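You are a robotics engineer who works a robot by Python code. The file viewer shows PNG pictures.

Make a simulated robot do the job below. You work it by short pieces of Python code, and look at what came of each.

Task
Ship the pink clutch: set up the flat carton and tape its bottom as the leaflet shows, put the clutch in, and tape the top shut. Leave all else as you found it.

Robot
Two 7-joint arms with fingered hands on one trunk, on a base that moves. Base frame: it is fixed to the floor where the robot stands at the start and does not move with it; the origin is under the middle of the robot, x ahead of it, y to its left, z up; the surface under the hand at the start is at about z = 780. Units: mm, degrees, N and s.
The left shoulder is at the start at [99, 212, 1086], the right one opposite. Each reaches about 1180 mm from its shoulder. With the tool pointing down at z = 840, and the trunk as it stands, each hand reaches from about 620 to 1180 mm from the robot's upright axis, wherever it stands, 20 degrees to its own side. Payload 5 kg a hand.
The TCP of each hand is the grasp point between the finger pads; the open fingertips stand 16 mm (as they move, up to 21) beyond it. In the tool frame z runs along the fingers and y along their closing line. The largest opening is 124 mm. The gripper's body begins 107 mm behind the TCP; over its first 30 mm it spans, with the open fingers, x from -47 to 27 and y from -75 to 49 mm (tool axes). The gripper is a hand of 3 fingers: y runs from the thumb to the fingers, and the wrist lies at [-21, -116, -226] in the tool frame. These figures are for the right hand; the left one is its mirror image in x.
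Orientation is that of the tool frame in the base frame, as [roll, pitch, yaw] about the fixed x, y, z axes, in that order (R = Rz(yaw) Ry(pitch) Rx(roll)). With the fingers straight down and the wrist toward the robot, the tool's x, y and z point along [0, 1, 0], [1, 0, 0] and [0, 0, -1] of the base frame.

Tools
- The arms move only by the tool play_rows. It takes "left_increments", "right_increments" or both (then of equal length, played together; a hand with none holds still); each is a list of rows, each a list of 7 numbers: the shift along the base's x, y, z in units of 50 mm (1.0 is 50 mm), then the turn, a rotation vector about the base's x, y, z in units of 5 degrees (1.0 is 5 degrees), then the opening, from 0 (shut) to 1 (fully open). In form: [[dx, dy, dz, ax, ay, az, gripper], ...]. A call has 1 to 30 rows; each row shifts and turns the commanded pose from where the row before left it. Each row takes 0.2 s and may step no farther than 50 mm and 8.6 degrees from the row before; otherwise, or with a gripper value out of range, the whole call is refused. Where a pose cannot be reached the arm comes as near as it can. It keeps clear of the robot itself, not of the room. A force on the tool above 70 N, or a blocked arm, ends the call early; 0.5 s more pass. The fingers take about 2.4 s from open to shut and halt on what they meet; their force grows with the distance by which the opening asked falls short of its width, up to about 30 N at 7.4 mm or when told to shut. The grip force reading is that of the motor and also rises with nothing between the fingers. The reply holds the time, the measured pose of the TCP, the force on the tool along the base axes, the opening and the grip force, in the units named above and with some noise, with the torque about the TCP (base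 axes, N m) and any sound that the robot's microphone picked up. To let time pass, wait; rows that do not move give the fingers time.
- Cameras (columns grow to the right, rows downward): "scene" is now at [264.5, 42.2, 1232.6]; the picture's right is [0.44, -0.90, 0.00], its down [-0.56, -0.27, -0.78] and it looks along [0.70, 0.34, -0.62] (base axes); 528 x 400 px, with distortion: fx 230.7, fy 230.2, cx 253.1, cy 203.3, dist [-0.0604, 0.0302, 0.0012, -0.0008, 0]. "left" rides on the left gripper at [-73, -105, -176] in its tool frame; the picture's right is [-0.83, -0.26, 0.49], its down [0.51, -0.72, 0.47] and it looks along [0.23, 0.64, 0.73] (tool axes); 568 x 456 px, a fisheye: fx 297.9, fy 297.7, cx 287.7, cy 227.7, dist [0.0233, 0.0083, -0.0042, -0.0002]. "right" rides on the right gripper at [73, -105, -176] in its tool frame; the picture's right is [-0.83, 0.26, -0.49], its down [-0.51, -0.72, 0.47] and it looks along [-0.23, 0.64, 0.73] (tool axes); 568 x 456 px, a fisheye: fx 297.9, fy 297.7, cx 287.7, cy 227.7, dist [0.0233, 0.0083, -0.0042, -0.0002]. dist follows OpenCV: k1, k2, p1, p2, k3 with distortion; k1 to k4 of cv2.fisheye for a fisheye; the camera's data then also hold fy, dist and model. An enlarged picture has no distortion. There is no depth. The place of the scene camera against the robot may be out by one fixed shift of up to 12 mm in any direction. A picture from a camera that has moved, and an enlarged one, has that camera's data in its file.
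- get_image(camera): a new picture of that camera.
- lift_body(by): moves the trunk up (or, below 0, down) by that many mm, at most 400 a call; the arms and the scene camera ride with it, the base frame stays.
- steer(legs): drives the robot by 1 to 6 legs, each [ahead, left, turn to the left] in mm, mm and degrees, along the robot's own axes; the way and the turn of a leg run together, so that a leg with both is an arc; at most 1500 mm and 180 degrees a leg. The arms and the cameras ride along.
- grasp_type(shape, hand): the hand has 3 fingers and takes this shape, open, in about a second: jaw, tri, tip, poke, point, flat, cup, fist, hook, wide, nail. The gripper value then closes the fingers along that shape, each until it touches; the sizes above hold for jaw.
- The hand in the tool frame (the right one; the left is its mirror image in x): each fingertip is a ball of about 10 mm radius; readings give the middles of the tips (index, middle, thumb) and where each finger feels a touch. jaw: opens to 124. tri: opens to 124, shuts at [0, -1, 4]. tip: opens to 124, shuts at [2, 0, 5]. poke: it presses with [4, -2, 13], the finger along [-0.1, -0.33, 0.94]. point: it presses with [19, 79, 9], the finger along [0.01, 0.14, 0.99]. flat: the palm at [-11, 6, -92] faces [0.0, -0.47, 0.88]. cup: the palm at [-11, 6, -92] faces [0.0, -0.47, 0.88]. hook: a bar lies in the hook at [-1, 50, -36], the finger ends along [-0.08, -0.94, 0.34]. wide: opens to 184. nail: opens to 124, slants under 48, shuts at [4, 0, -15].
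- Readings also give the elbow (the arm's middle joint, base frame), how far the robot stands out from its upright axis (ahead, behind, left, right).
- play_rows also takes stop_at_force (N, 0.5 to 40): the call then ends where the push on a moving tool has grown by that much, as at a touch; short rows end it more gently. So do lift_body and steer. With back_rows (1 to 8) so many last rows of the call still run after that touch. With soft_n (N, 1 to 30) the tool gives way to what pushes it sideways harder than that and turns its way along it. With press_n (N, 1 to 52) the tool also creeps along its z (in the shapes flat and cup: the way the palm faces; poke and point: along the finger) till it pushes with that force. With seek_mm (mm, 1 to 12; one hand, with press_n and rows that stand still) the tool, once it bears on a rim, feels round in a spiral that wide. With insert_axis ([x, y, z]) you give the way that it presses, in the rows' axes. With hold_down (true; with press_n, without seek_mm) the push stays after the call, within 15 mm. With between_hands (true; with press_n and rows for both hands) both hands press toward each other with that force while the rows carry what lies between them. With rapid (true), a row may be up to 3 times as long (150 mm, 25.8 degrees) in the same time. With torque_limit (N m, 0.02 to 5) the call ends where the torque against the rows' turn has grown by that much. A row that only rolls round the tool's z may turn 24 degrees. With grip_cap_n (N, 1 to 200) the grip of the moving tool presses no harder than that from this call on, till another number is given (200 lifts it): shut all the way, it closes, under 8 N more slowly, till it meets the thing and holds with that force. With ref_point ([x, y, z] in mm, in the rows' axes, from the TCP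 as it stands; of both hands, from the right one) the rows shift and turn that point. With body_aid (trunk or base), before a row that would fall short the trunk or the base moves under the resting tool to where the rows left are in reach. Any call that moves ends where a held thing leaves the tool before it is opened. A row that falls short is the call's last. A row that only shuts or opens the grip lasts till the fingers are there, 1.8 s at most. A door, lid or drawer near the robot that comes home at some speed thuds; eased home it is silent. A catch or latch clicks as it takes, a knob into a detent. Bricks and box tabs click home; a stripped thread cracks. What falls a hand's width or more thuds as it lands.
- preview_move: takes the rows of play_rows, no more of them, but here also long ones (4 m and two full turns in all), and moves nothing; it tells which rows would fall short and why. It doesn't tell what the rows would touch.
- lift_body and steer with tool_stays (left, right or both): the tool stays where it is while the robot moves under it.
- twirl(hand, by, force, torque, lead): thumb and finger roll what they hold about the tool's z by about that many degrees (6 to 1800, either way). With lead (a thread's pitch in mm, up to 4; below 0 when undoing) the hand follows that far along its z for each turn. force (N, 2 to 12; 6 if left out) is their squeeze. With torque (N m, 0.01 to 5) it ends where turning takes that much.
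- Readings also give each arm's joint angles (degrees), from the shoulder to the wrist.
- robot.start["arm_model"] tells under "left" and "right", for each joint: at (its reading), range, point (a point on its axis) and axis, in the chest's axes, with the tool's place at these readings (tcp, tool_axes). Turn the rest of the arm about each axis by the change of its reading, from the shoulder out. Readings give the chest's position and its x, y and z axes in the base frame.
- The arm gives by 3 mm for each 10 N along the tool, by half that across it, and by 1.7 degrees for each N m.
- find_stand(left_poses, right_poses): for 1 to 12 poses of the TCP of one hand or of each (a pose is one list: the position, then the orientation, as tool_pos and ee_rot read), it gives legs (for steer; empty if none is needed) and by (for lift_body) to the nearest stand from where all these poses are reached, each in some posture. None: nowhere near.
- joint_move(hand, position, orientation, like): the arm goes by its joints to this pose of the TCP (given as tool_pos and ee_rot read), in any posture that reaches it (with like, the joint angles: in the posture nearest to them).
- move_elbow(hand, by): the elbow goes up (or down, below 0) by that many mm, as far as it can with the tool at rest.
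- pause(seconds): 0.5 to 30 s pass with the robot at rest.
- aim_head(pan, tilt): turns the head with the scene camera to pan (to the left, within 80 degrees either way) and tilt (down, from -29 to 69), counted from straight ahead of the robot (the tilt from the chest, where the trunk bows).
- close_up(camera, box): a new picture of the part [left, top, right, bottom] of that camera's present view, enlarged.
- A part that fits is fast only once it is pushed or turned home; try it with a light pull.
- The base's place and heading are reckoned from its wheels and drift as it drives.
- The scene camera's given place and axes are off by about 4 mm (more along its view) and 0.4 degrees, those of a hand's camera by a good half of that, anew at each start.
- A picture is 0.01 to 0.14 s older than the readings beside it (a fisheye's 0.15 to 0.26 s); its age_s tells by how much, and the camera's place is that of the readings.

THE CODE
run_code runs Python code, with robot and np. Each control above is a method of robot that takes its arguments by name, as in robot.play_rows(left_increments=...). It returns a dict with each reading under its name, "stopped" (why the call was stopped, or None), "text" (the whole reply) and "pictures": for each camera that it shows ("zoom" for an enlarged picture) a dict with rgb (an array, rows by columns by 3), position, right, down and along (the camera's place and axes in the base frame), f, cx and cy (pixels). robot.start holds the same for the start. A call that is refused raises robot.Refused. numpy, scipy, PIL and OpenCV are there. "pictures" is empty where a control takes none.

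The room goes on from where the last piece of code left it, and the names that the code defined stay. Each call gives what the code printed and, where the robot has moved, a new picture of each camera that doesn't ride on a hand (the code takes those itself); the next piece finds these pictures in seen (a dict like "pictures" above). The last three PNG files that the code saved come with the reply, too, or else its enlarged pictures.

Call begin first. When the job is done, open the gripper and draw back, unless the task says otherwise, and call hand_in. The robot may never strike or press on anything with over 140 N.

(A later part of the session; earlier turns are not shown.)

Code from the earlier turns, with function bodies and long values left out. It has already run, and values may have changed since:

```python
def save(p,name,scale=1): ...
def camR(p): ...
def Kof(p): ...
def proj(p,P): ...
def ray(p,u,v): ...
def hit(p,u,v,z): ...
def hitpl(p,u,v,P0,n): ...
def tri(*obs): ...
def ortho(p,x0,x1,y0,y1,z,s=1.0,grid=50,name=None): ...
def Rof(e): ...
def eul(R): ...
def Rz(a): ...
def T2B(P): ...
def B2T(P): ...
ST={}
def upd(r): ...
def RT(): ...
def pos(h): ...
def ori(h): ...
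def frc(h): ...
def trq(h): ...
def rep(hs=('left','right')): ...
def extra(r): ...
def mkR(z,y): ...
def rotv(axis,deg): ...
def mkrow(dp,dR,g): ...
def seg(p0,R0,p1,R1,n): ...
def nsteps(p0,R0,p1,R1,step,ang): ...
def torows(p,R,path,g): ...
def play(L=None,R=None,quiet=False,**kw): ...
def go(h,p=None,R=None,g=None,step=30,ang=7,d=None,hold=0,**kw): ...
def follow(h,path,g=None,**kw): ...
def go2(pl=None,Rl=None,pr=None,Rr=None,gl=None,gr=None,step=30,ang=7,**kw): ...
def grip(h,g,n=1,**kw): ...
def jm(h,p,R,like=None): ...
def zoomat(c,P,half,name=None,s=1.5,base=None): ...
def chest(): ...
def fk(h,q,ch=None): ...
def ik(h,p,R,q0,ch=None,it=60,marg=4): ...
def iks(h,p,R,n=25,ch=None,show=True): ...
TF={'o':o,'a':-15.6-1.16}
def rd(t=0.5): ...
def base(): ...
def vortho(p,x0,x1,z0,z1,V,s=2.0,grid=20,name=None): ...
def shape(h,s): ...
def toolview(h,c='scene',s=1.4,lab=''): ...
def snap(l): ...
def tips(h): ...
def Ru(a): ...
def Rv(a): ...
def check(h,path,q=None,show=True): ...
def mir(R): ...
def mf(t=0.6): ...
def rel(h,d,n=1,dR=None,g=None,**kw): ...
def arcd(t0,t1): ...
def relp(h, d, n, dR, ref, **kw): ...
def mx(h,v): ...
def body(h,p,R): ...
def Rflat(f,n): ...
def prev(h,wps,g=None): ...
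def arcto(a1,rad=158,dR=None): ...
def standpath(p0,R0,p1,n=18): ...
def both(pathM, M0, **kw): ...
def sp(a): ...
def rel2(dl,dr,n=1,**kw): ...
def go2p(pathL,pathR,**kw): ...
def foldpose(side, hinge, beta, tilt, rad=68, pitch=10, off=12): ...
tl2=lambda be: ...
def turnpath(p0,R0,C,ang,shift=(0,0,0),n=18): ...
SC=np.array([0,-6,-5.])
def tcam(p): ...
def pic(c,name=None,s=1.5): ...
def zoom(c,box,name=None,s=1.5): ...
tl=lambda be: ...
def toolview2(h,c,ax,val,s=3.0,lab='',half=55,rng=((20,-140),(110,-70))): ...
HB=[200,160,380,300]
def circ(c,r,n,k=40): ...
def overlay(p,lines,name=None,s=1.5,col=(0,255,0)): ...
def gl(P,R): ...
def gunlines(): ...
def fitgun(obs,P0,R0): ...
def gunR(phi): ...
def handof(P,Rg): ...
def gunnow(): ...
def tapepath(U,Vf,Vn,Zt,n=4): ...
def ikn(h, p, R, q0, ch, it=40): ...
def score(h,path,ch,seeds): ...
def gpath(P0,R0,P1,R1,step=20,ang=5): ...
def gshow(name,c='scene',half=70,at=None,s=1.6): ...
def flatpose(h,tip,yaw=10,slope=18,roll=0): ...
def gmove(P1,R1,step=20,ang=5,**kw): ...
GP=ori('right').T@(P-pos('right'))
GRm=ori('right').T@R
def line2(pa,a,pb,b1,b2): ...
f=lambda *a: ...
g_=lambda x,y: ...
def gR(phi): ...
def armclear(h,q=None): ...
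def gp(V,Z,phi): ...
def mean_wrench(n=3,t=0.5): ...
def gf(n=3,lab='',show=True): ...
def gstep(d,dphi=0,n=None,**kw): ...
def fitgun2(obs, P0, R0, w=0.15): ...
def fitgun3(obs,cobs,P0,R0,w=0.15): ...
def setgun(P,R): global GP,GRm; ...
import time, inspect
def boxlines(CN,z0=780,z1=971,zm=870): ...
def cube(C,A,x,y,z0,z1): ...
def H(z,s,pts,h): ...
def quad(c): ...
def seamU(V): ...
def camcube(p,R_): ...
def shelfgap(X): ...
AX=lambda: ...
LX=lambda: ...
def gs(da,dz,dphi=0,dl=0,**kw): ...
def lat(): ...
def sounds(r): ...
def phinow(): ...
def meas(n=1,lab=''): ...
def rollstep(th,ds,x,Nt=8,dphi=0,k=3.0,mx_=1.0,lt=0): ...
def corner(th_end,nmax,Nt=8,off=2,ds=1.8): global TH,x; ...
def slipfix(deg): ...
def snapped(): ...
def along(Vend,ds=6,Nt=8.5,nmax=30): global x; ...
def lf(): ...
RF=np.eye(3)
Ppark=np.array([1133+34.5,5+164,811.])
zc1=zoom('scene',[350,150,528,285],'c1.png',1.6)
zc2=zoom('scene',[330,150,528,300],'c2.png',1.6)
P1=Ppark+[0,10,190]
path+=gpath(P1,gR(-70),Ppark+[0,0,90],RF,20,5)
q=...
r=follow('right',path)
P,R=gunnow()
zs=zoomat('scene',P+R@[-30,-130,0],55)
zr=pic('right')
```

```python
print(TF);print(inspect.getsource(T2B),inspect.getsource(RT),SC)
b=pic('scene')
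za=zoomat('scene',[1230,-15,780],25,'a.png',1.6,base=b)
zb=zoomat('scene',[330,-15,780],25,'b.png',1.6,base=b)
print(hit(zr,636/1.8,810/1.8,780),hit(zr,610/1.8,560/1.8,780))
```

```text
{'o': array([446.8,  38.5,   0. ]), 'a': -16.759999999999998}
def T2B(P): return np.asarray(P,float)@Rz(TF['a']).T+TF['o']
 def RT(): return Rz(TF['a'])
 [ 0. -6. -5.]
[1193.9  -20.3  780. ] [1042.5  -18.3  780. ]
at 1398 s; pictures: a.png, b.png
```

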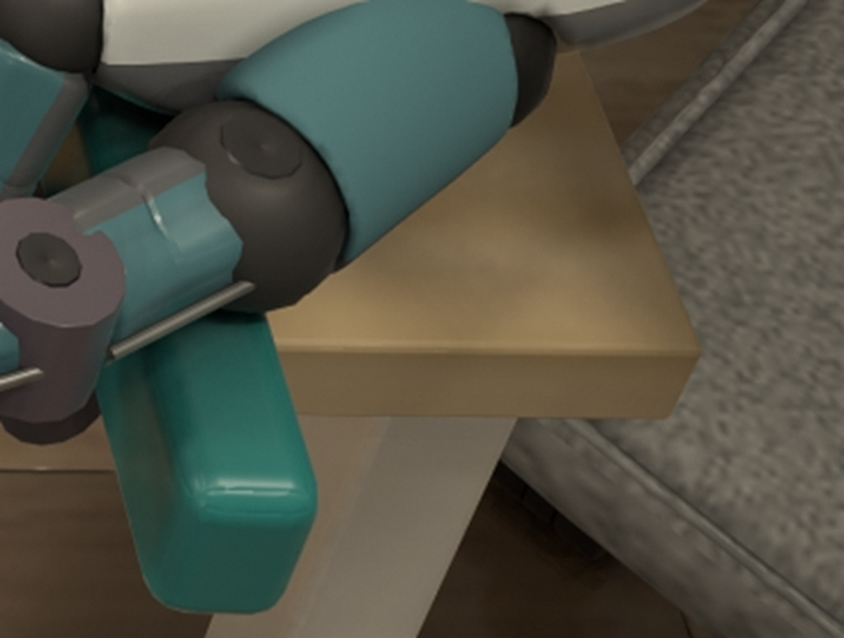

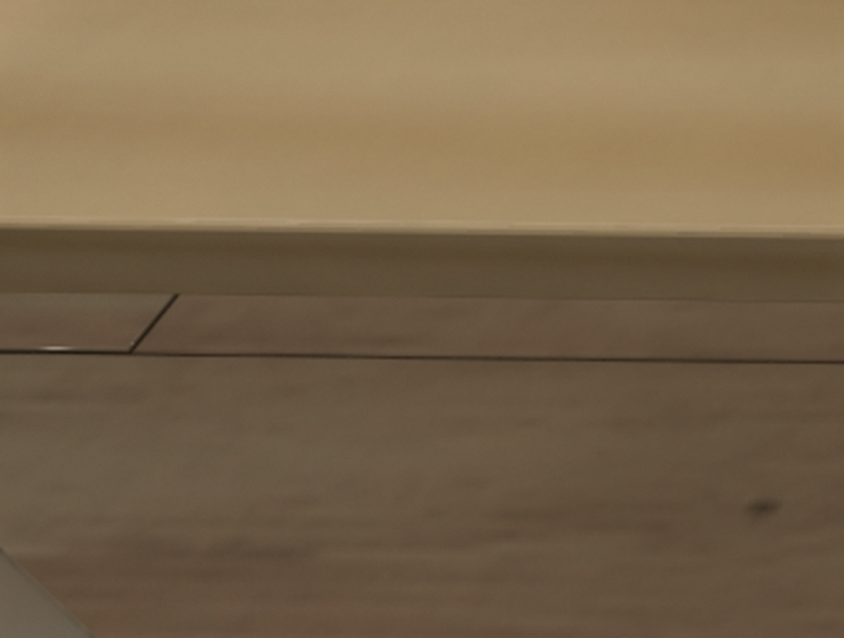

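```python
A_=hit(za,698/1.6,352/1.6,779);B_=hit(zb,420/1.6,229/1.6,779);print(A_,B_,np.degrees(np.arctan2(A_[1]-B_[1],A_[0]-B_[0])))
P,R=gunnow()
zs=zoomat('scene',P+R@[-30,-60,0],32);overlay(zs,gl(P,R),'a.png',1.6)
zr=zoom('right',HB);overlay(zr,gl(P,R),'b.png',1.4)
```

```text
[1279.8  -20.1  779. ] [313.    7.6 779. ] -1.6390211167254847
at 1398 s; pictures: a.png, b.png
```

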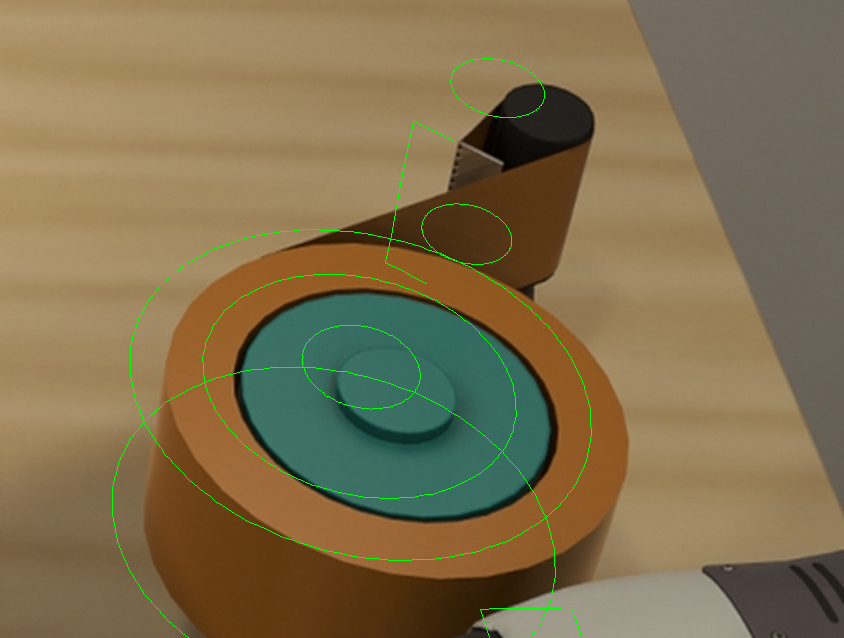

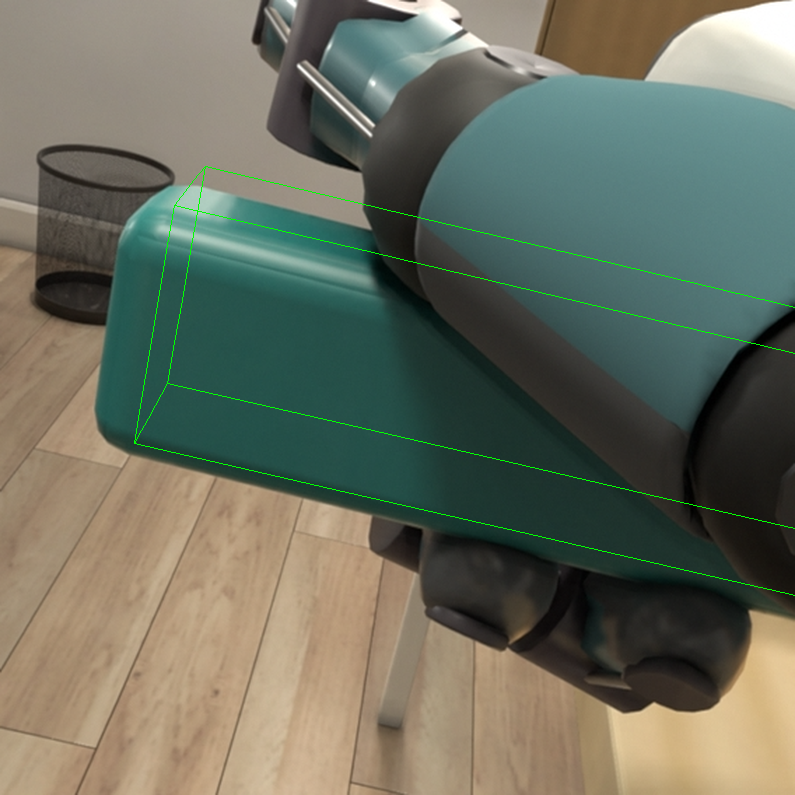

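```python
obs=[(zs,'rtop',548/1.6,113/1.6),(zs,'hub',396/1.6,390/1.6),(zs,'btip',459/1.6,142/1.6),(zr,'bb',97/1.4,442/1.4),(zr,'bt',128/1.4,212/1.4)]
P2,R2=fitgun3(obs,[],P,R,w=0.15);setgun(P2,R2);print(P2,np.round(R2,3))
def reanchor(Pm,Pt,ang):
    # map point now read as Pm to Pt; the edge now reads at angle ang
    B=T2B(np.r_[Pm[:2],0]);TF['a']+=ang;TF['o']=B-Rz(TF['a'])@np.r_[Pt[:2],0];print(TF,base())
reanchor([1279.8,-21.5],[1270,-7],-1.3)
P,R=gunnow();print(P,np.round(R,3))
p,R_=handof(Ppark,RF);print('tips',[(p+R_@np.array(t)).round().tolist() for t in ST['right_fingertips']])
r=gmove(Ppark+[0,-4,30],RF,step=10,ang=3,quiet=True);print(gunnow())
zr=pic('right');P,R=gunnow();overlay(zr,gl(P,R)+[[[900,-7,780],[1265,-7,780]]],'b.png',1.8)
zs=zoomat('scene',P+R@[-30,-130,0],50);overlay(zs,gl(P,R)+[[[900,-7,780],[1270,-7,780]]],'a.png',1.6)
```

```text
resid [0.1 1.2 0.5 0.3 0.5] [] shift [ 1.8 -4.8 -2.4] turn [-0.1  0.3 -2.7]
GP [-200.3  -10.2 -164.8] GR [[0.1, -0.93, 0.36], [-0.89, 0.07, 0.45], [-0.44, -0.36, -0.82]]
[1177.8  161.6  896.3] [[ 1.  0. -0.]
 [-0.  1.  0.]
 [ 0. -0.  1.]]
{'o': array([460.8,  49.2,   0. ]), 'a': -18.06} [ 927.4 -627.    90.3]
[1163.9  173.7  896.3] [[ 1.  0. -0.]
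 [-0.  1.  0.]
 [ 0. -0.  1.]]
tips [[1142.0, -68.0, 790.0], [1144.0, -41.0, 788.0], [1082.0, -111.0, 843.0]]
(array([1167.4,  163.5,  845.6]), array([[ 1.,  0.,  0.],
       [-0.,  1., -0.],
       [-0.,  0.,  1.]]))
at 1401 s; pictures: scene, b.png, a.png
```

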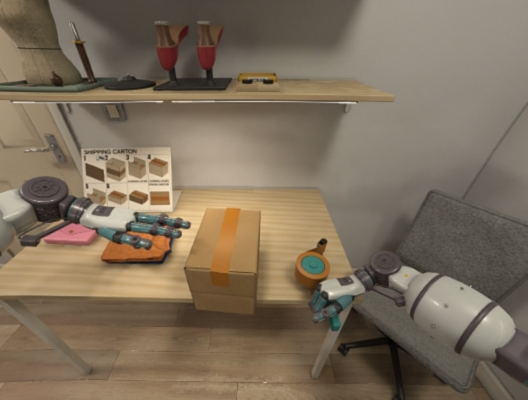

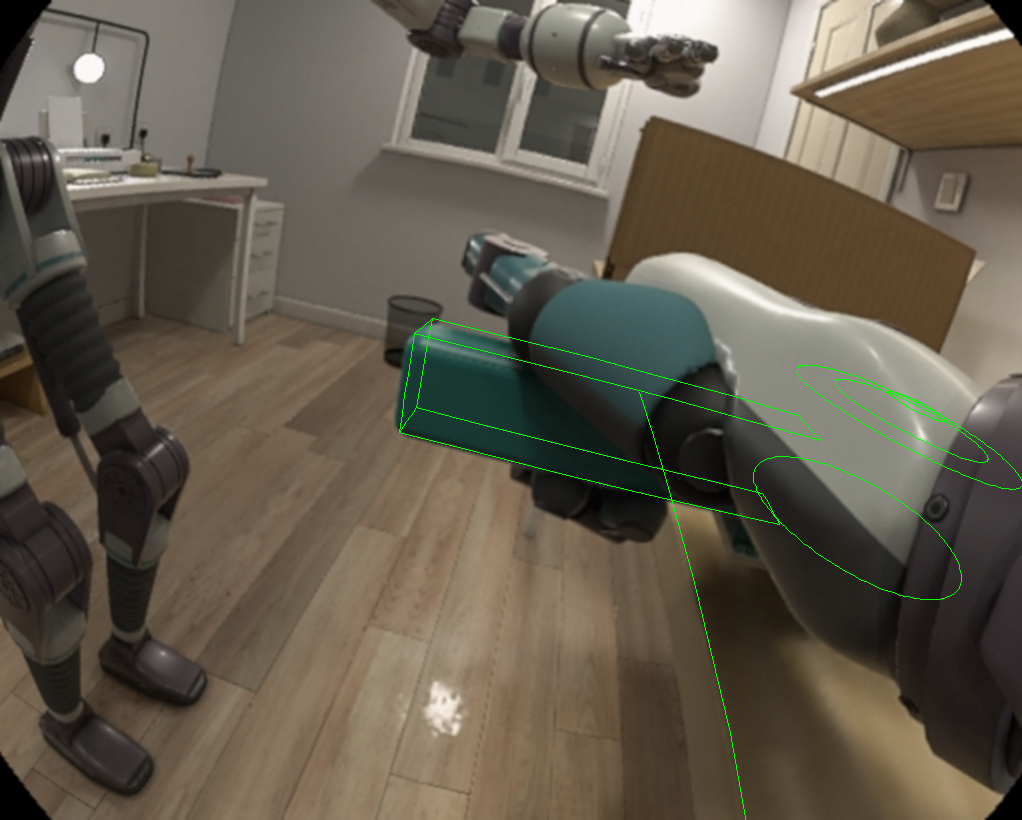

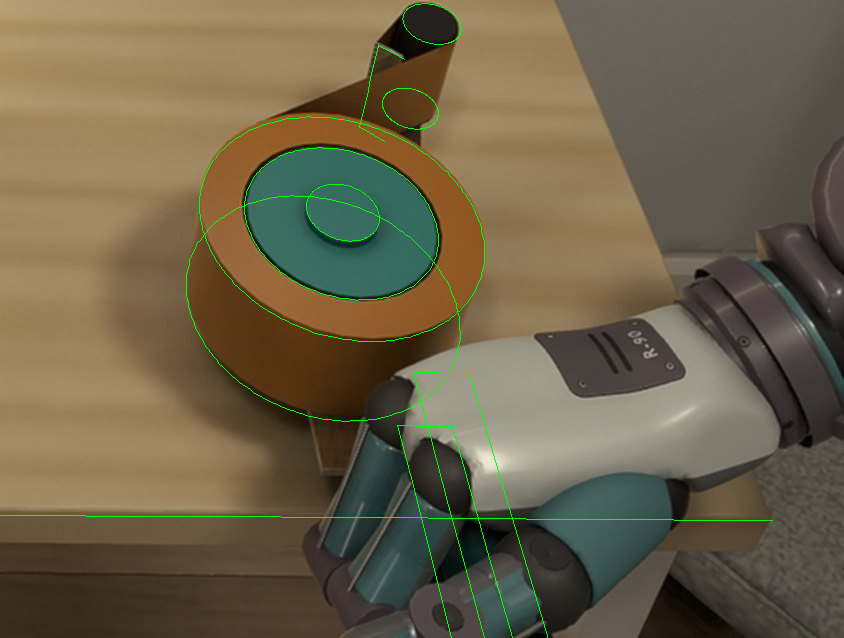

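```python
def rf():
    r=rd(0.5);sounds(r);F=RT().T@np.array(ST['right_mean force']);print('   right',pos('right').round(1),F,trq('right').round(2));return F
rf()
r=rel('right',[0,0,-22],6,quiet=True);rf();print(gunnow()[0])
r=rel('right',[0,0,-18],12,stop_at_force=3,quiet=True);print(r['stopped']);F=rf();print(gunnow()[0])
for i in range(4):
    if F[2]>-0.8:break
    rel('right',[0,0,-1.2],1,quiet=True);F=rf()
P,R=gunnow();print(P)
zr=pic('right');overlay(zr,gl(P,R)+[[[900,-7,780],[1265,-7,780]]],'b.png',1.8)
```

```text
right [1105.2  -80.8  783.7] [ 0.2  0.1 -4.4] [-0.5  0.   0. ]
   right [1106.3  -82.4  760. ] [ 0.2 -0.5 -4.4] [-0.6  0.  -0. ]
[1168.5  161.9  821.9]
stopped in row 10 (right hand): the force on the tool changed by as much as was asked; the commanded pose now lies on the row's line, as far along as the tool got
   right [1106.5  -82.5  749.2] [ 0.4  0.1 -2.8] [-0.5  0.  -0. ]
[1167.8  162.1  810.7]
   right [1106.6  -81.4  748.2] [ 0.1 -0.1 -0.9] [-0.3 -0.1  0. ]
   right [1106.7  -82.5  747.5] [0.2 0.1 1.2] [-0.1 -0.2  0. ]
[1167.7  161.7  811.4]
at 1408 s; pictures: scene, b.png
```

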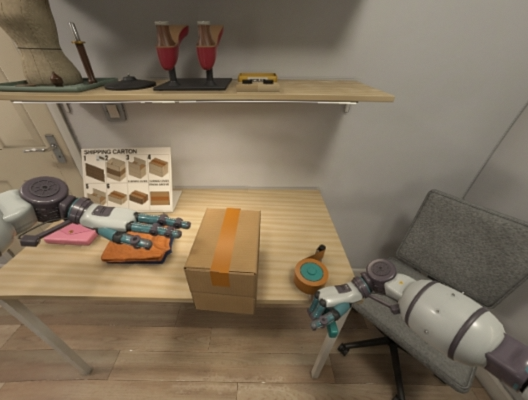

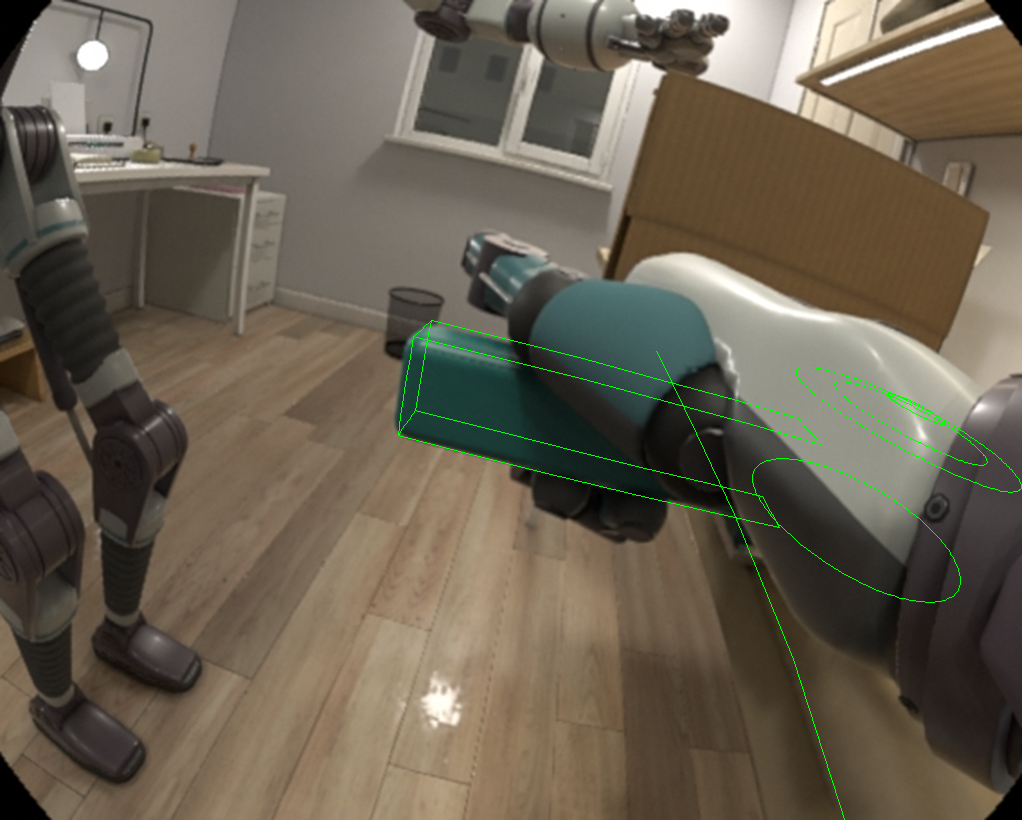

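```python
rel('right',[0,0,0.6],1,quiet=True)
HPARK=(pos('right').copy(),ori('right').copy());GPARK=gunnow();GPs,GRs=GP.copy(),GRm.copy()
for g in (0.1,0.2,0.35,0.55,0.8,1.0):
    r=grip('right',g,2,quiet=True);sounds(r);print(g,ST['right_finger_gap'],ST['right_grip_force'],frc('right'),tips('right').round().tolist(),ST.get('right_touch'))
zs=zoomat('scene',GPARK[0]+[-30,-150,0],55);overlay(zs,gl(*GPARK),'a.png',1.6)
zr=pic('right');overlay(zr,gl(*GPARK),'b.png',1.8)
```

```text
0.1 11.4 16.3 [0.2 2.1 5.2] [[1131.0, -75.0, 789.0], [1129.0, -51.0, 788.0], [1083.0, -119.0, 840.0]] [[11.3, -2.3, -48.6], [-12.4, 0.3, -57.1], [35.8, 1.4, -76.1]]
0.2 11.4 14.7 [-2.2 -0.2  4.1] [[1131.0, -76.0, 787.0], [1129.0, -51.0, 787.0], [1081.0, -122.0, 841.0]] [[10.9, -4.2, -48.8], [-11.8, -0.8, -58.9], [34.7, 0.5, -77.3]]
0.35 17.2 4.1 [-0.1  2.   1.5] [[1117.0, -78.0, 789.0], [1113.0, -54.0, 785.0], [1080.0, -120.0, 838.0]] [[11.7, 10.2, -44.0], None, [44.4, 21.3, -66.8]]
0.55 22.2 0.0 [-0.6 -0.5  2.7] [[1107.0, -80.0, 791.0], [1101.0, -59.0, 779.0], [1080.0, -120.0, 837.0]] [None, None, [34.2, 0.1, -75.5]]
0.8 31.9 0.0 [-0.7  0.7  2.3] [[1092.0, -83.0, 788.0], [1083.0, -62.0, 775.0], [1079.0, -119.0, 839.0]] [None, None, [33.3, -0.1, -74.3]]
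1.0 40.0 0.0 [ 0.7 -0.5  3.5] [[1079.0, -86.0, 789.0], [1068.0, -64.0, 776.0], [1080.0, -122.0, 839.0]] [None, None, [34.5, 1.2, -74.6]]
at 1416 s; pictures: scene, a.png, b.png
```

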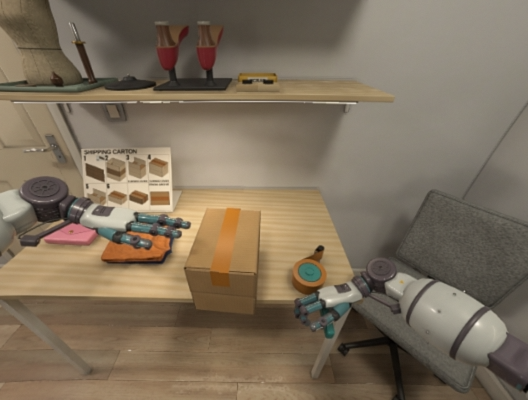

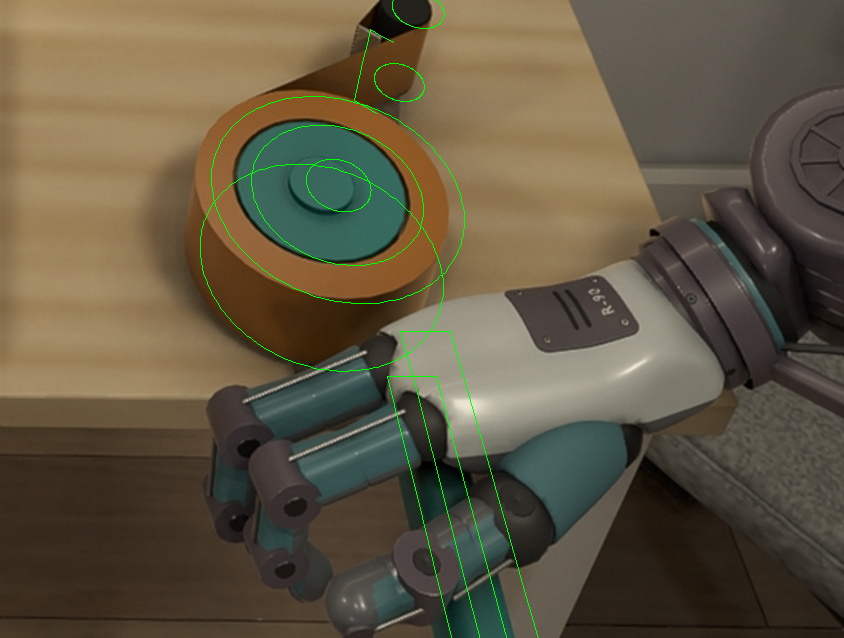

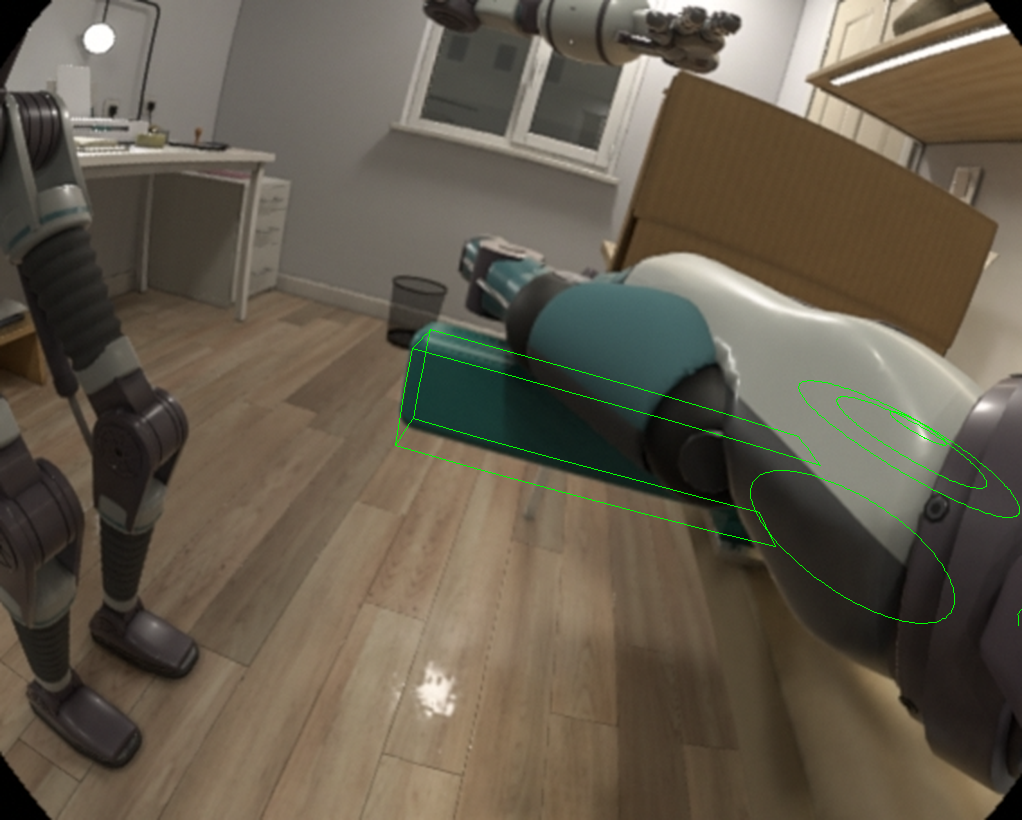

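```python
r=rel('right',[0,0,15],5,quiet=True);rf()
r=rel('right',[0,-5,60],8,quiet=True,stop_at_force=4);print(r['stopped']);rf()
r=rel('right',[60,-30,90],5,quiet=True);rf()
b=pic('scene','s.png',1.8)
zs=zoomat('scene',GPARK[0]+[-30,-150,0],55,base=b);overlay(zs,gl(GPARK[0]+[-7,2,0],GPARK[1]),'a.png',1.6)
z=zoomat('scene',[855,80,900],60,'b.png',1.6,base=b)
```

```text
right [1108.1  -82.   761.5] [ 0.2 -0.1 -0.1] [-0.  0.  0.]
None
   right [1107.8  -86.2  822.1] [ 0.1 -0.1  0. ] [-0. -0.  0.]
   right [1166.1 -117.5  913.7] [ 0.5 -0.5  0.1] [0. 0. 0.]
at 1424 s; pictures: scene, s.png, a.png, b.png
```

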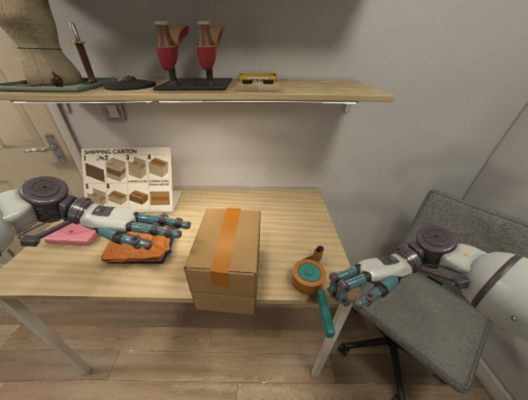

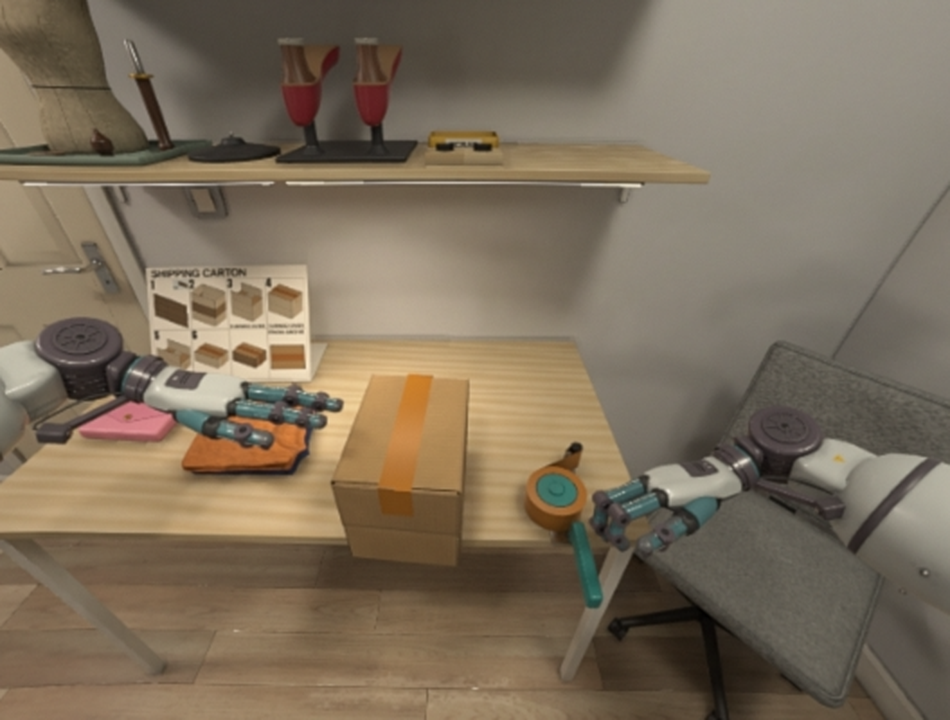

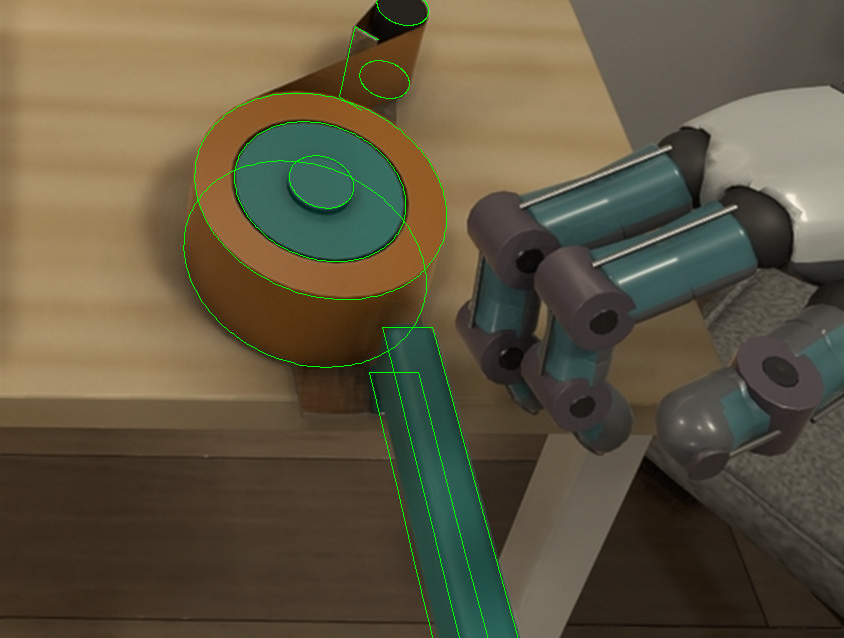

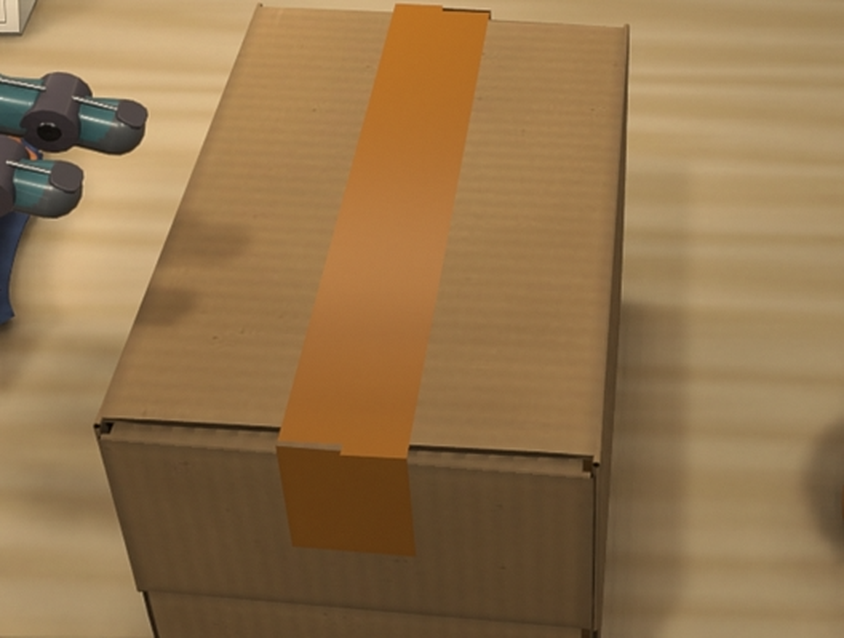

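```python
GPARK=(GPARK[0]+[-7,2,0],GPARK[1])
c=H(z,1.6,[(94,427),(601,464),(629,25),(258,4)],971);quad(c);CN=c;C0=c.mean(0);print(C0)
shape('right','jaw');shape('left','jaw')
r=play(L=[[0]*6+[0.45]]*2,R=[[0]*6+[0.45]]*2,quiet=True);print(ST['left_fingertips'],ST['right_fingertips'])
def sq(h,C,yaw,beta,gap):
    s=1 if h=='left' else -1
    Q=Rz(yaw)@Ru(-beta);R=Q@mkR([s,0,0],[0,1,0])
    return np.array(C,float)+Q@[-s*(91+gap),0,0],R
ch=chest()
for d in ([0,0,0],[-75,0,0],[-75,80,0],[-75,80,-120]):
    cc=(ch[0]+d,ch[1])
    for h in('left','right'):
        q=np.array(ST[h+'_joint angles']);s=''
        for C,b in (([*C0,915],0),([*C0,990],0),([C0[0],130,995],45),([C0[0],170,990],90),([C0[0],170,910],90),([C0[0],170,910],0),([C0[0],200,960],45),([C0[0],220,840],90)):
            p,R_=sq(h,C,-3,b,18);q,e,m,pts=ikn(h,p,R_,q,cc);s+=' | e%.0f m%.0f'%(e,m)
        print(d,h,s,q.round(),pts[3].round())
```

```text
[[747.6, -39.2], [930.6, -54.0], [945.4, 204.0], [762.4, 219.9]] short dir -4.8 long dir 86.7 skew 1.5 len 184.0 260.0
[846.5  82.7]
[[-8.0, 37.2, 5.4], [16.1, 38.0, 4.6], [0.4, -38.8, 3.6]] [[7.4, 37.1, 4.8], [-15.4, 38.1, 4.0], [0.1, -38.4, 3.6]]
[0, 0, 0] left  | e0 m50 | e0 m46 | e0 m48 | e0 m31 | e0 m34 | e0 m42 | e0 m47 | e0 m29 [ 74.  29. -40.  48. 100. -86.  87.] [ 502. -222. 1019.]
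[0, 0, 0] right  | e0 m43 | e0 m36 | e0 m39 | e0 m49 | e0 m52 | e0 m42 | e0 m53 | e0 m43 [ 67.  25. -40.  66.  92. -72. 107.] [1318. -240.  969.]
[-75, 0, 0] left  | e0 m50 | e0 m44 | e0 m48 | e0 m35 | e0 m38 | e0 m40 | e0 m52 | e0 m33 [ 73.  26. -41.  53.  98. -82.  93.] [ 450. -220. 1004.]
[-75, 0, 0] right  | e0 m44 | e0 m37 | e0 m7 | e493 m0 | e443 m0 | e0 m54 | e0 m6 | e400 m0 [ 127.   21. -147.   76.   54.   47.  172.] [1217. -115. 1349.]
[-75, 80, 0] left  | e0 m40 | e0 m33 | e0 m35 | e0 m39 | e0 m42 | e0 m43 | e0 m48 | e0 m38 [ 63.  34. -40.  73. 100. -77. 101.] [ 389. -209.  976.]
[-75, 80, 0] right  | e0 m34 | e0 m27 | e0 m29 | e0 m44 | e0 m49 | e0 m46 | e0 m41 | e0 m43 [ 58.  36. -36.  81.  96. -72. 109.] [1327. -237.  958.]
[-75, 80, -120] left  | e0 m29 | e0 m24 | e0 m30 | e0 m38 | e0 m42 | e0 m42 | e0 m42 | e0 m38 [ 71.  40. -44.  82. 106. -77. 111.] [ 348. -194.  913.]
[-75, 80, -120] right  | e0 m23 | e0 m18 | e0 m24 | e0 m41 | e0 m43 | e0 m35 | e0 m35 | e0 m44 [ 67.  43. -42.  90. 102. -71. 119.] [1372. -214.  904.]
at 1428 s; pictures: scene
```

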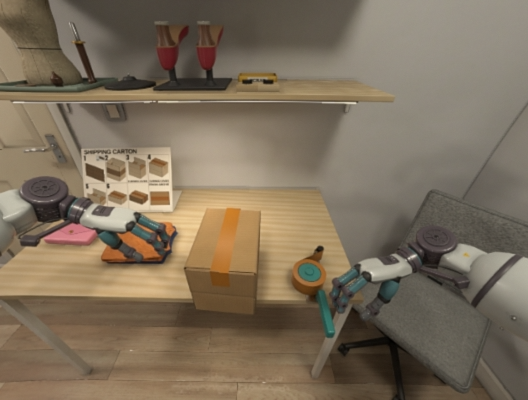

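```python
YB=-3.5
for h in('left','right'):
    p0,R0=sq(h,[*C0,1000],YB,0,70)
    print(h,pos(h),ST[h+'_joint angles'],p0,body(h,p0,R0))
    path=seg(pos(h),ori(h),p0,R0,14)
    q,_,_=check(h,path)
    q,_,_=check(h,[sq(h,[*C0,918],YB,0,16)],q)
    q,_,_=check(h,[sq(h,[C0[0],80+b,995],YB,b,16) for b in range(0,91,10)],q)
```

```text
left [ 655.3  -18.7 1003.7] [81.0, 70.8, -63.8, 102.0, 140.1, -62.3, -79.7] [ 685.8   92.5 1000. ] {'cam': array([ 504.,   -2., 1073.]), 'wrist': array([453.,  -9., 979.]), 'heel': array([ 525.,    7., 1000.]), 'thumbbase': array([ 618.,   47., 1005.]), 'knuckle': array([ 593.,  133., 1000.])}
check left err 0.2 margin 4 q [ 50.  58. -39.  93. 160. -35. -11.] elbow [ 319. -427. 1043.]
check left err 0.1 margin 6 q [ 47.  51. -40.  90. 158. -34. -17.] elbow [ 359. -420.  989.]
check left err 0.1 margin 6 q [106.  49. -97.  73. 144. -65.  90.] elbow [ 373. -236. 1222.]
right [1166.1 -117.5  913.7] [53.2, 63.7, -41.7, 102.5, -46.4, 75.6, 113.6] [1007.2   72.9 1000. ] {'cam': array([1176.,  -43., 1073.]), 'wrist': array([1226.,  -57.,  979.]), 'heel': array([1156.,  -31., 1000.]), 'thumbbase': array([1069.,   19., 1005.]), 'knuckle': array([1104.,  102., 1000.])}
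check right err 0.0 margin 7 q [ 51.  53. -47. 109. -20.   7. 165.] elbow [1505. -398. 1012.]
check right err 0.1 margin 13 q [ 46.  43. -46. 102. -24.   8. 159.] elbow [1445. -398.  944.]
check right err 42.1 margin 4 q [105.  45. -97.  88. 134. -45. 111.] elbow [1451. -204. 1215.]
at 1428 s; pictures: none, as the robot has not moved
```

```python
QS={}
for h in('left','right'):
    p,R_=sq(h,[*C0,918],YB,0,16);sols=iks(h,p,R_,n=30,show=False);best=[]
    for m,q,pts in sols:
        q2,w,mm=check(h,[sq(h,[C0[0],80+b,995],YB,b,16) for b in range(0,91,10)]+[sq(h,[C0[0],220,840],YB,90,16)],q,show=False)
        best.append((min(m,mm)-w,q.round(),q2.round(),pts[3].round()))
    best.sort(key=lambda t:-t[0])
    for b_ in best[:4]:print(h,round(b_[0]),*b_[1:])
    QS[h]=best[0][1]
```

```text
left 36 [ 37.  38. -18.  90. 128. -43.   3.] [ 81.  33. -61.  47. 118. -79.  84.] [ 428. -448.  909.]
left 35 [ 37.  36. -14.  90. 124. -45.   5.] [ 79.  32. -56.  47. 114. -80.  85.] [ 444. -451.  897.]
left 34 [ 36.  34. -13.  90. 121. -47.   6.] [ 78.  32. -53.  47. 111. -81.  85.] [ 452. -452.  890.]
left 29 [ 35.  28.  -6.  90. 113. -52.  10.] [ 75.  29. -43.  47. 102. -85.  86.] [ 490. -454.  866.]
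right 34 [ 66.  51. -75. 102.  67.  16.  80.] [ 70.  28. -48.  67.  99. -67. 107.] [1486. -333. 1036.]
right 34 [ 55.  47. -59. 102.  35.   9. 106.] [ 87.  35. -83.  67. 129. -51.  99.] [1469. -369.  986.]
right 26 [ 100.   48. -121.  102.  -87.  -39. -109.] [  97.   35. -101.   67.  -34.   45.  -89.] [1469. -231. 1172.]
right 21 [ 30.  14.  -8. 102.  87. -40.  24.] [ 60.  14. -17.  67.  72. -85. 105.] [1251. -481.  815.]
at 1428 s; pictures: none, as the robot has not moved
```

```python
r=go('right',[1150,-150,1080],quiet=True)
p,R_=sq('right',[C0[0]+50,-20,1080],YB,0,70)
r=jm('right',p,R_,like=[45,35,-30,105,85,-25,35]);print(r['stopped'],pos('right'),ST['right_joint angles'],B2T(ST['right_elbow']))
p,R_=sq('left',[C0[0]-20,0,1040],YB,0,70)
r=jm('left',p,R_,like=[40,40,-20,95,125,-42,3]);print(r['stopped'],pos('left'),ST['left_joint angles'],B2T(ST['left_elbow']))
for h in('left','right'):
    q,_,_=check(h,seg(pos(h),ori(h),*sq(h,[*C0,918],YB,0,30),6))
    q,_,_=check(h,[sq(h,[C0[0],80+b,995],YB,b,16) for b in range(0,91,10)],q)
```

```text
code188:3: UserWarning: Gimbal lock detected. Setting third angle to zero since it is not possible to uniquely determine all angles.
  r=jm('right',p,R_,like=[45,35,-30,105,85,-25,35]);print(r['stopped'],pos('right'),ST['right_joint angles'],B2T(ST['right_elbow']))
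None [1056.9  -29.6 1079.8] [48.2, 72.3, -47.3, 126.6, 62.6, 7.1, 91.3] [1586.4 -470.1 1130. ]
code188:5: UserWarning: Gimbal lock detected. Setting third angle to zero since it is not possible to uniquely determine all angles.
  r=jm('left',p,R_,like=[40,40,-20,95,125,-42,3]);print(r['stopped'],pos('left'),ST['left_joint angles'],B2T(ST['left_elbow']))
None [ 665.8    9.6 1039.9] [-40.2, 114.3, 22.6, 106.9, 59.2, 48.7, 109.8] [ 285.6 -366.1 1330.9]
check left err 0.0 margin 4 q [-62. 133.  31.  89.  73.  58. 102.] elbow [ 372. -231. 1262.]
check left err 92.9 margin 4 q [-36. 143.  16. 107.  81.  24. 168.] elbow [ 431. -215. 1434.]
check right err 0.1 margin 21 q [ 61.  51. -66. 102.  52.  13.  93.] elbow [1487. -356. 1016.]
check right err 0.0 margin 34 q [ 80.  41. -58.  88. 107. -62. 124.] elbow [1428. -235. 1075.]
at 1442 s; pictures: scene
```

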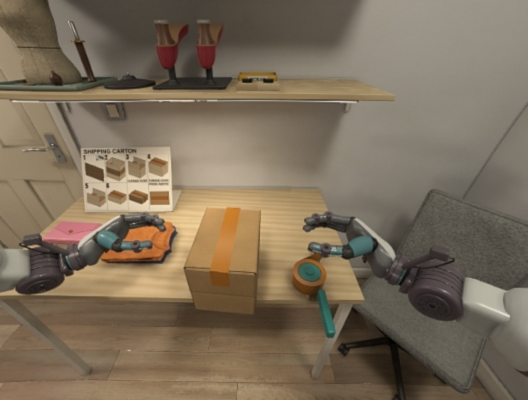

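```python
p,R_=sq('left',[C0[0]-20,60,1000],YB,0,70)
q,e,m,pts=ikn('left',p,R_,QS['left'],chest());print(q.round(),e,m,pts[3].round())
try:
    r=jm('left',p,R_,like=q);print(r['stopped'],pos('left'),ST['left_joint angles'],B2T(ST['left_elbow']))
except robot.Refused as ex: print(ex)
h='left'
q,_,_=check(h,seg(pos(h),ori(h),*sq(h,[*C0,918],YB,0,30),6))
q,_,_=check(h,[sq(h,[C0[0],80+b,995],YB,b,16) for b in range(0,91,10)],q)
```

```text
[ 35.  29.   7.  96. 108. -62.  21.] 5.7584293170328735e-05 48.29306027196603 [ 481. -458.  866.]
code189:4: UserWarning: Gimbal lock detected. Setting third angle to zero since it is not possible to uniquely determine all angles.
  r=jm('left',p,R_,like=q);print(r['stopped'],pos('left'),ST['left_joint angles'],B2T(ST['left_elbow']))
None [664.6  70.3 999.9] [42.7, 58.3, -29.9, 95.4, 155.5, -37.0, -7.5] [ 316.  -457.  1032.4]
check left err 0.0 margin 9 q [ 44.  49. -34.  89. 151. -36. -12.] elbow [ 367. -429.  974.]
check left err 0.1 margin 13 q [101.  50. -89.  73. 139. -67.  93.] elbow [ 371. -242. 1197.]
at 1447 s; pictures: scene
```

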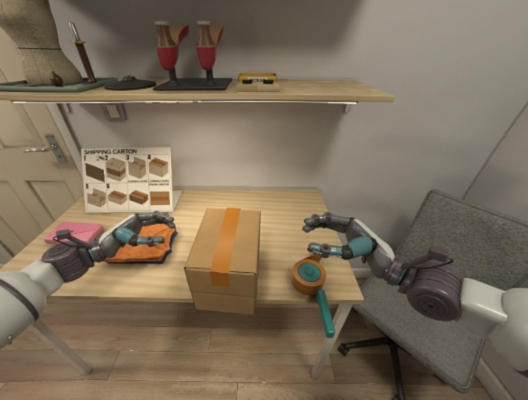

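```python
r=upd(robot.move_elbow(hand='left',by=-90));print(ST['left_joint angles'])
pl,Rl=sq('left',[*C0,921],YB,0,45);pr,Rr=sq('right',[*C0,921],YB,0,45)
r=go2(pl,Rl,pr,Rr,quiet=True);print(r['stopped'])
pl,Rl=sq('left',[*C0,921],YB,0,24);pr,Rr=sq('right',[*C0,921],YB,0,24)
r=go2(pl,Rl,pr,Rr,step=6,quiet=True,stop_at_force=3);print(r['stopped'],tips('left'),tips('right'))
z=zoomat('scene',[*C0,930],75,'a.png',1.6)
pic('left','l.png',1.4);pic('right','r.png',1.4);
```

```text
[35.0, 45.2, -10.3, 95.4, 129.4, -46.2, 10.3]
None
None [[739.1 127.5 929.7]
 [738.9 127.9 905. ]
 [733.4  51.2 920.7]] [[957.5 111.3 927.3]
 [958.3 112.3 904.5]
 [954.3  35.9 920. ]]
at 1452 s; pictures: scene, a.png, l.png, r.png
```

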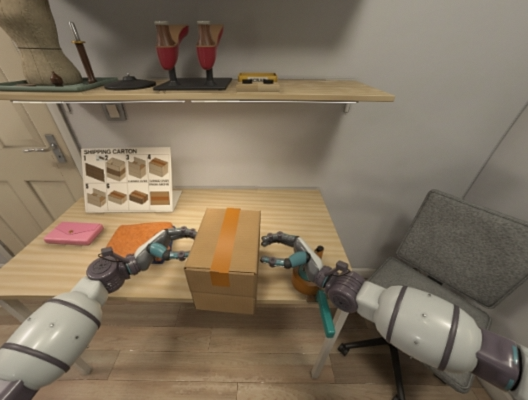

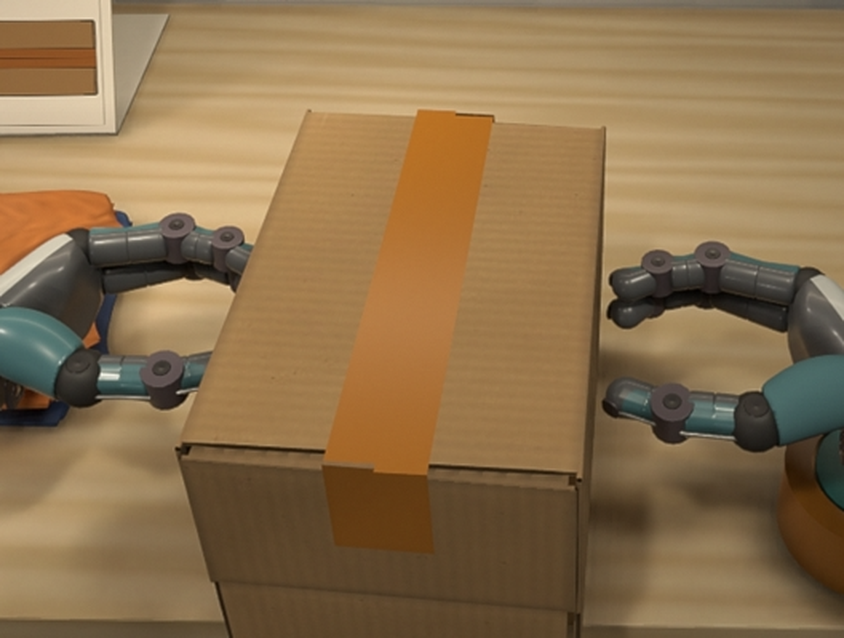

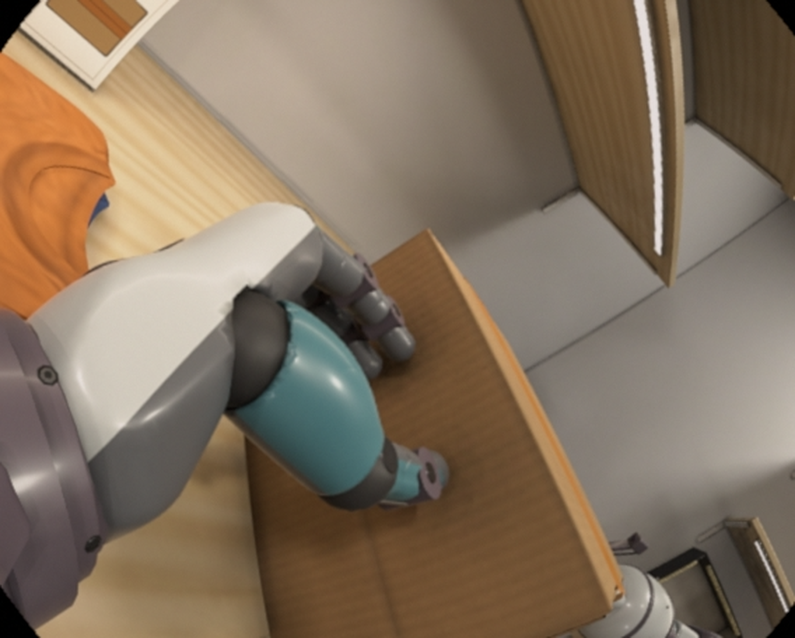

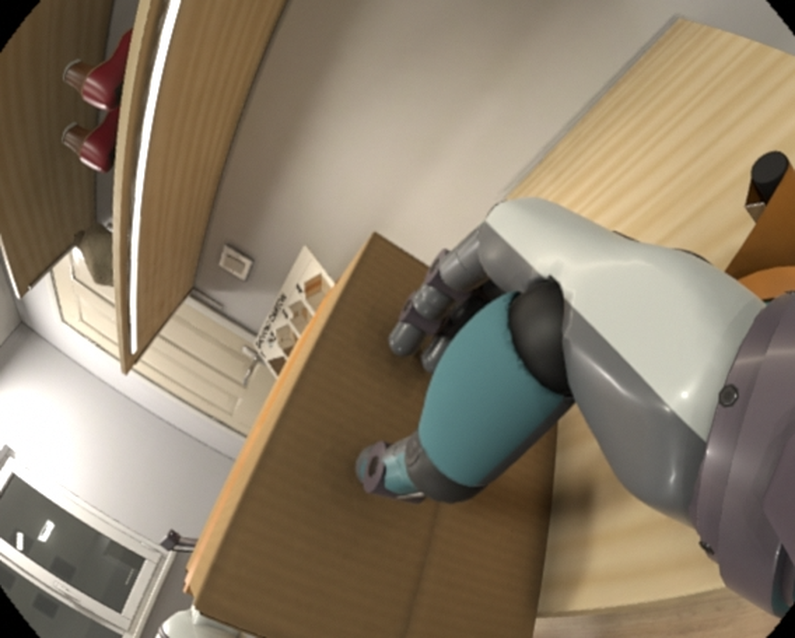

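```python
def f2(show=True):
    r=rd(0.5);sounds(r);Fl=RT().T@np.array(ST['left_mean force']);Fr=RT().T@np.array(ST['right_mean force'])
    if show: print('   L',pos('left').round(1),Fl,'R',pos('right').round(1),Fr,'touch',[[t is not None for t in (ST.get(h+'_touch') or [])] for h in('left','right')])
    return Fl,Fr
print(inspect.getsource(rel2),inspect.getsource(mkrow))
ax=Rz(YB)@np.array([1.,0,0])
r=rel2(ax*5,-ax*5,3,quiet=True);Fl,Fr=f2()
for i in range(8):
    fl,fr=-Fl@ax,Fr@ax
    if min(fl,fr)>6.5:break
    r=rel2(ax*(1.5 if fl<fr+1.5 else 0),-ax*(1.5 if fr<fl+1.5 else 0),1,quiet=True);Fl,Fr=f2()
z=zoomat('scene',[*C0,930],75,'a.png',1.6)
```

```text
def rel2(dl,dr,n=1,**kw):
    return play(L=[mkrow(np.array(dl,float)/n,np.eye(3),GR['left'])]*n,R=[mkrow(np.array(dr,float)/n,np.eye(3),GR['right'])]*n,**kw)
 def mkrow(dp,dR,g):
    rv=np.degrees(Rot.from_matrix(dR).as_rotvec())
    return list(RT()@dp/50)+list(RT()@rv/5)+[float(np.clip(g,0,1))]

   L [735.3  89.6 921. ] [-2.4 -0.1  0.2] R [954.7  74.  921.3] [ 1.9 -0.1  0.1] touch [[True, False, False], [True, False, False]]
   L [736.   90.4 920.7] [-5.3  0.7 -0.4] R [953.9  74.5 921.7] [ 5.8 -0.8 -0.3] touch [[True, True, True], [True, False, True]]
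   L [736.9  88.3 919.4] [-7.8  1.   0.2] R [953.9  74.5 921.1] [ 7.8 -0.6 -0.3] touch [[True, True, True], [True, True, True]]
at 1457 s; pictures: scene, a.png
```

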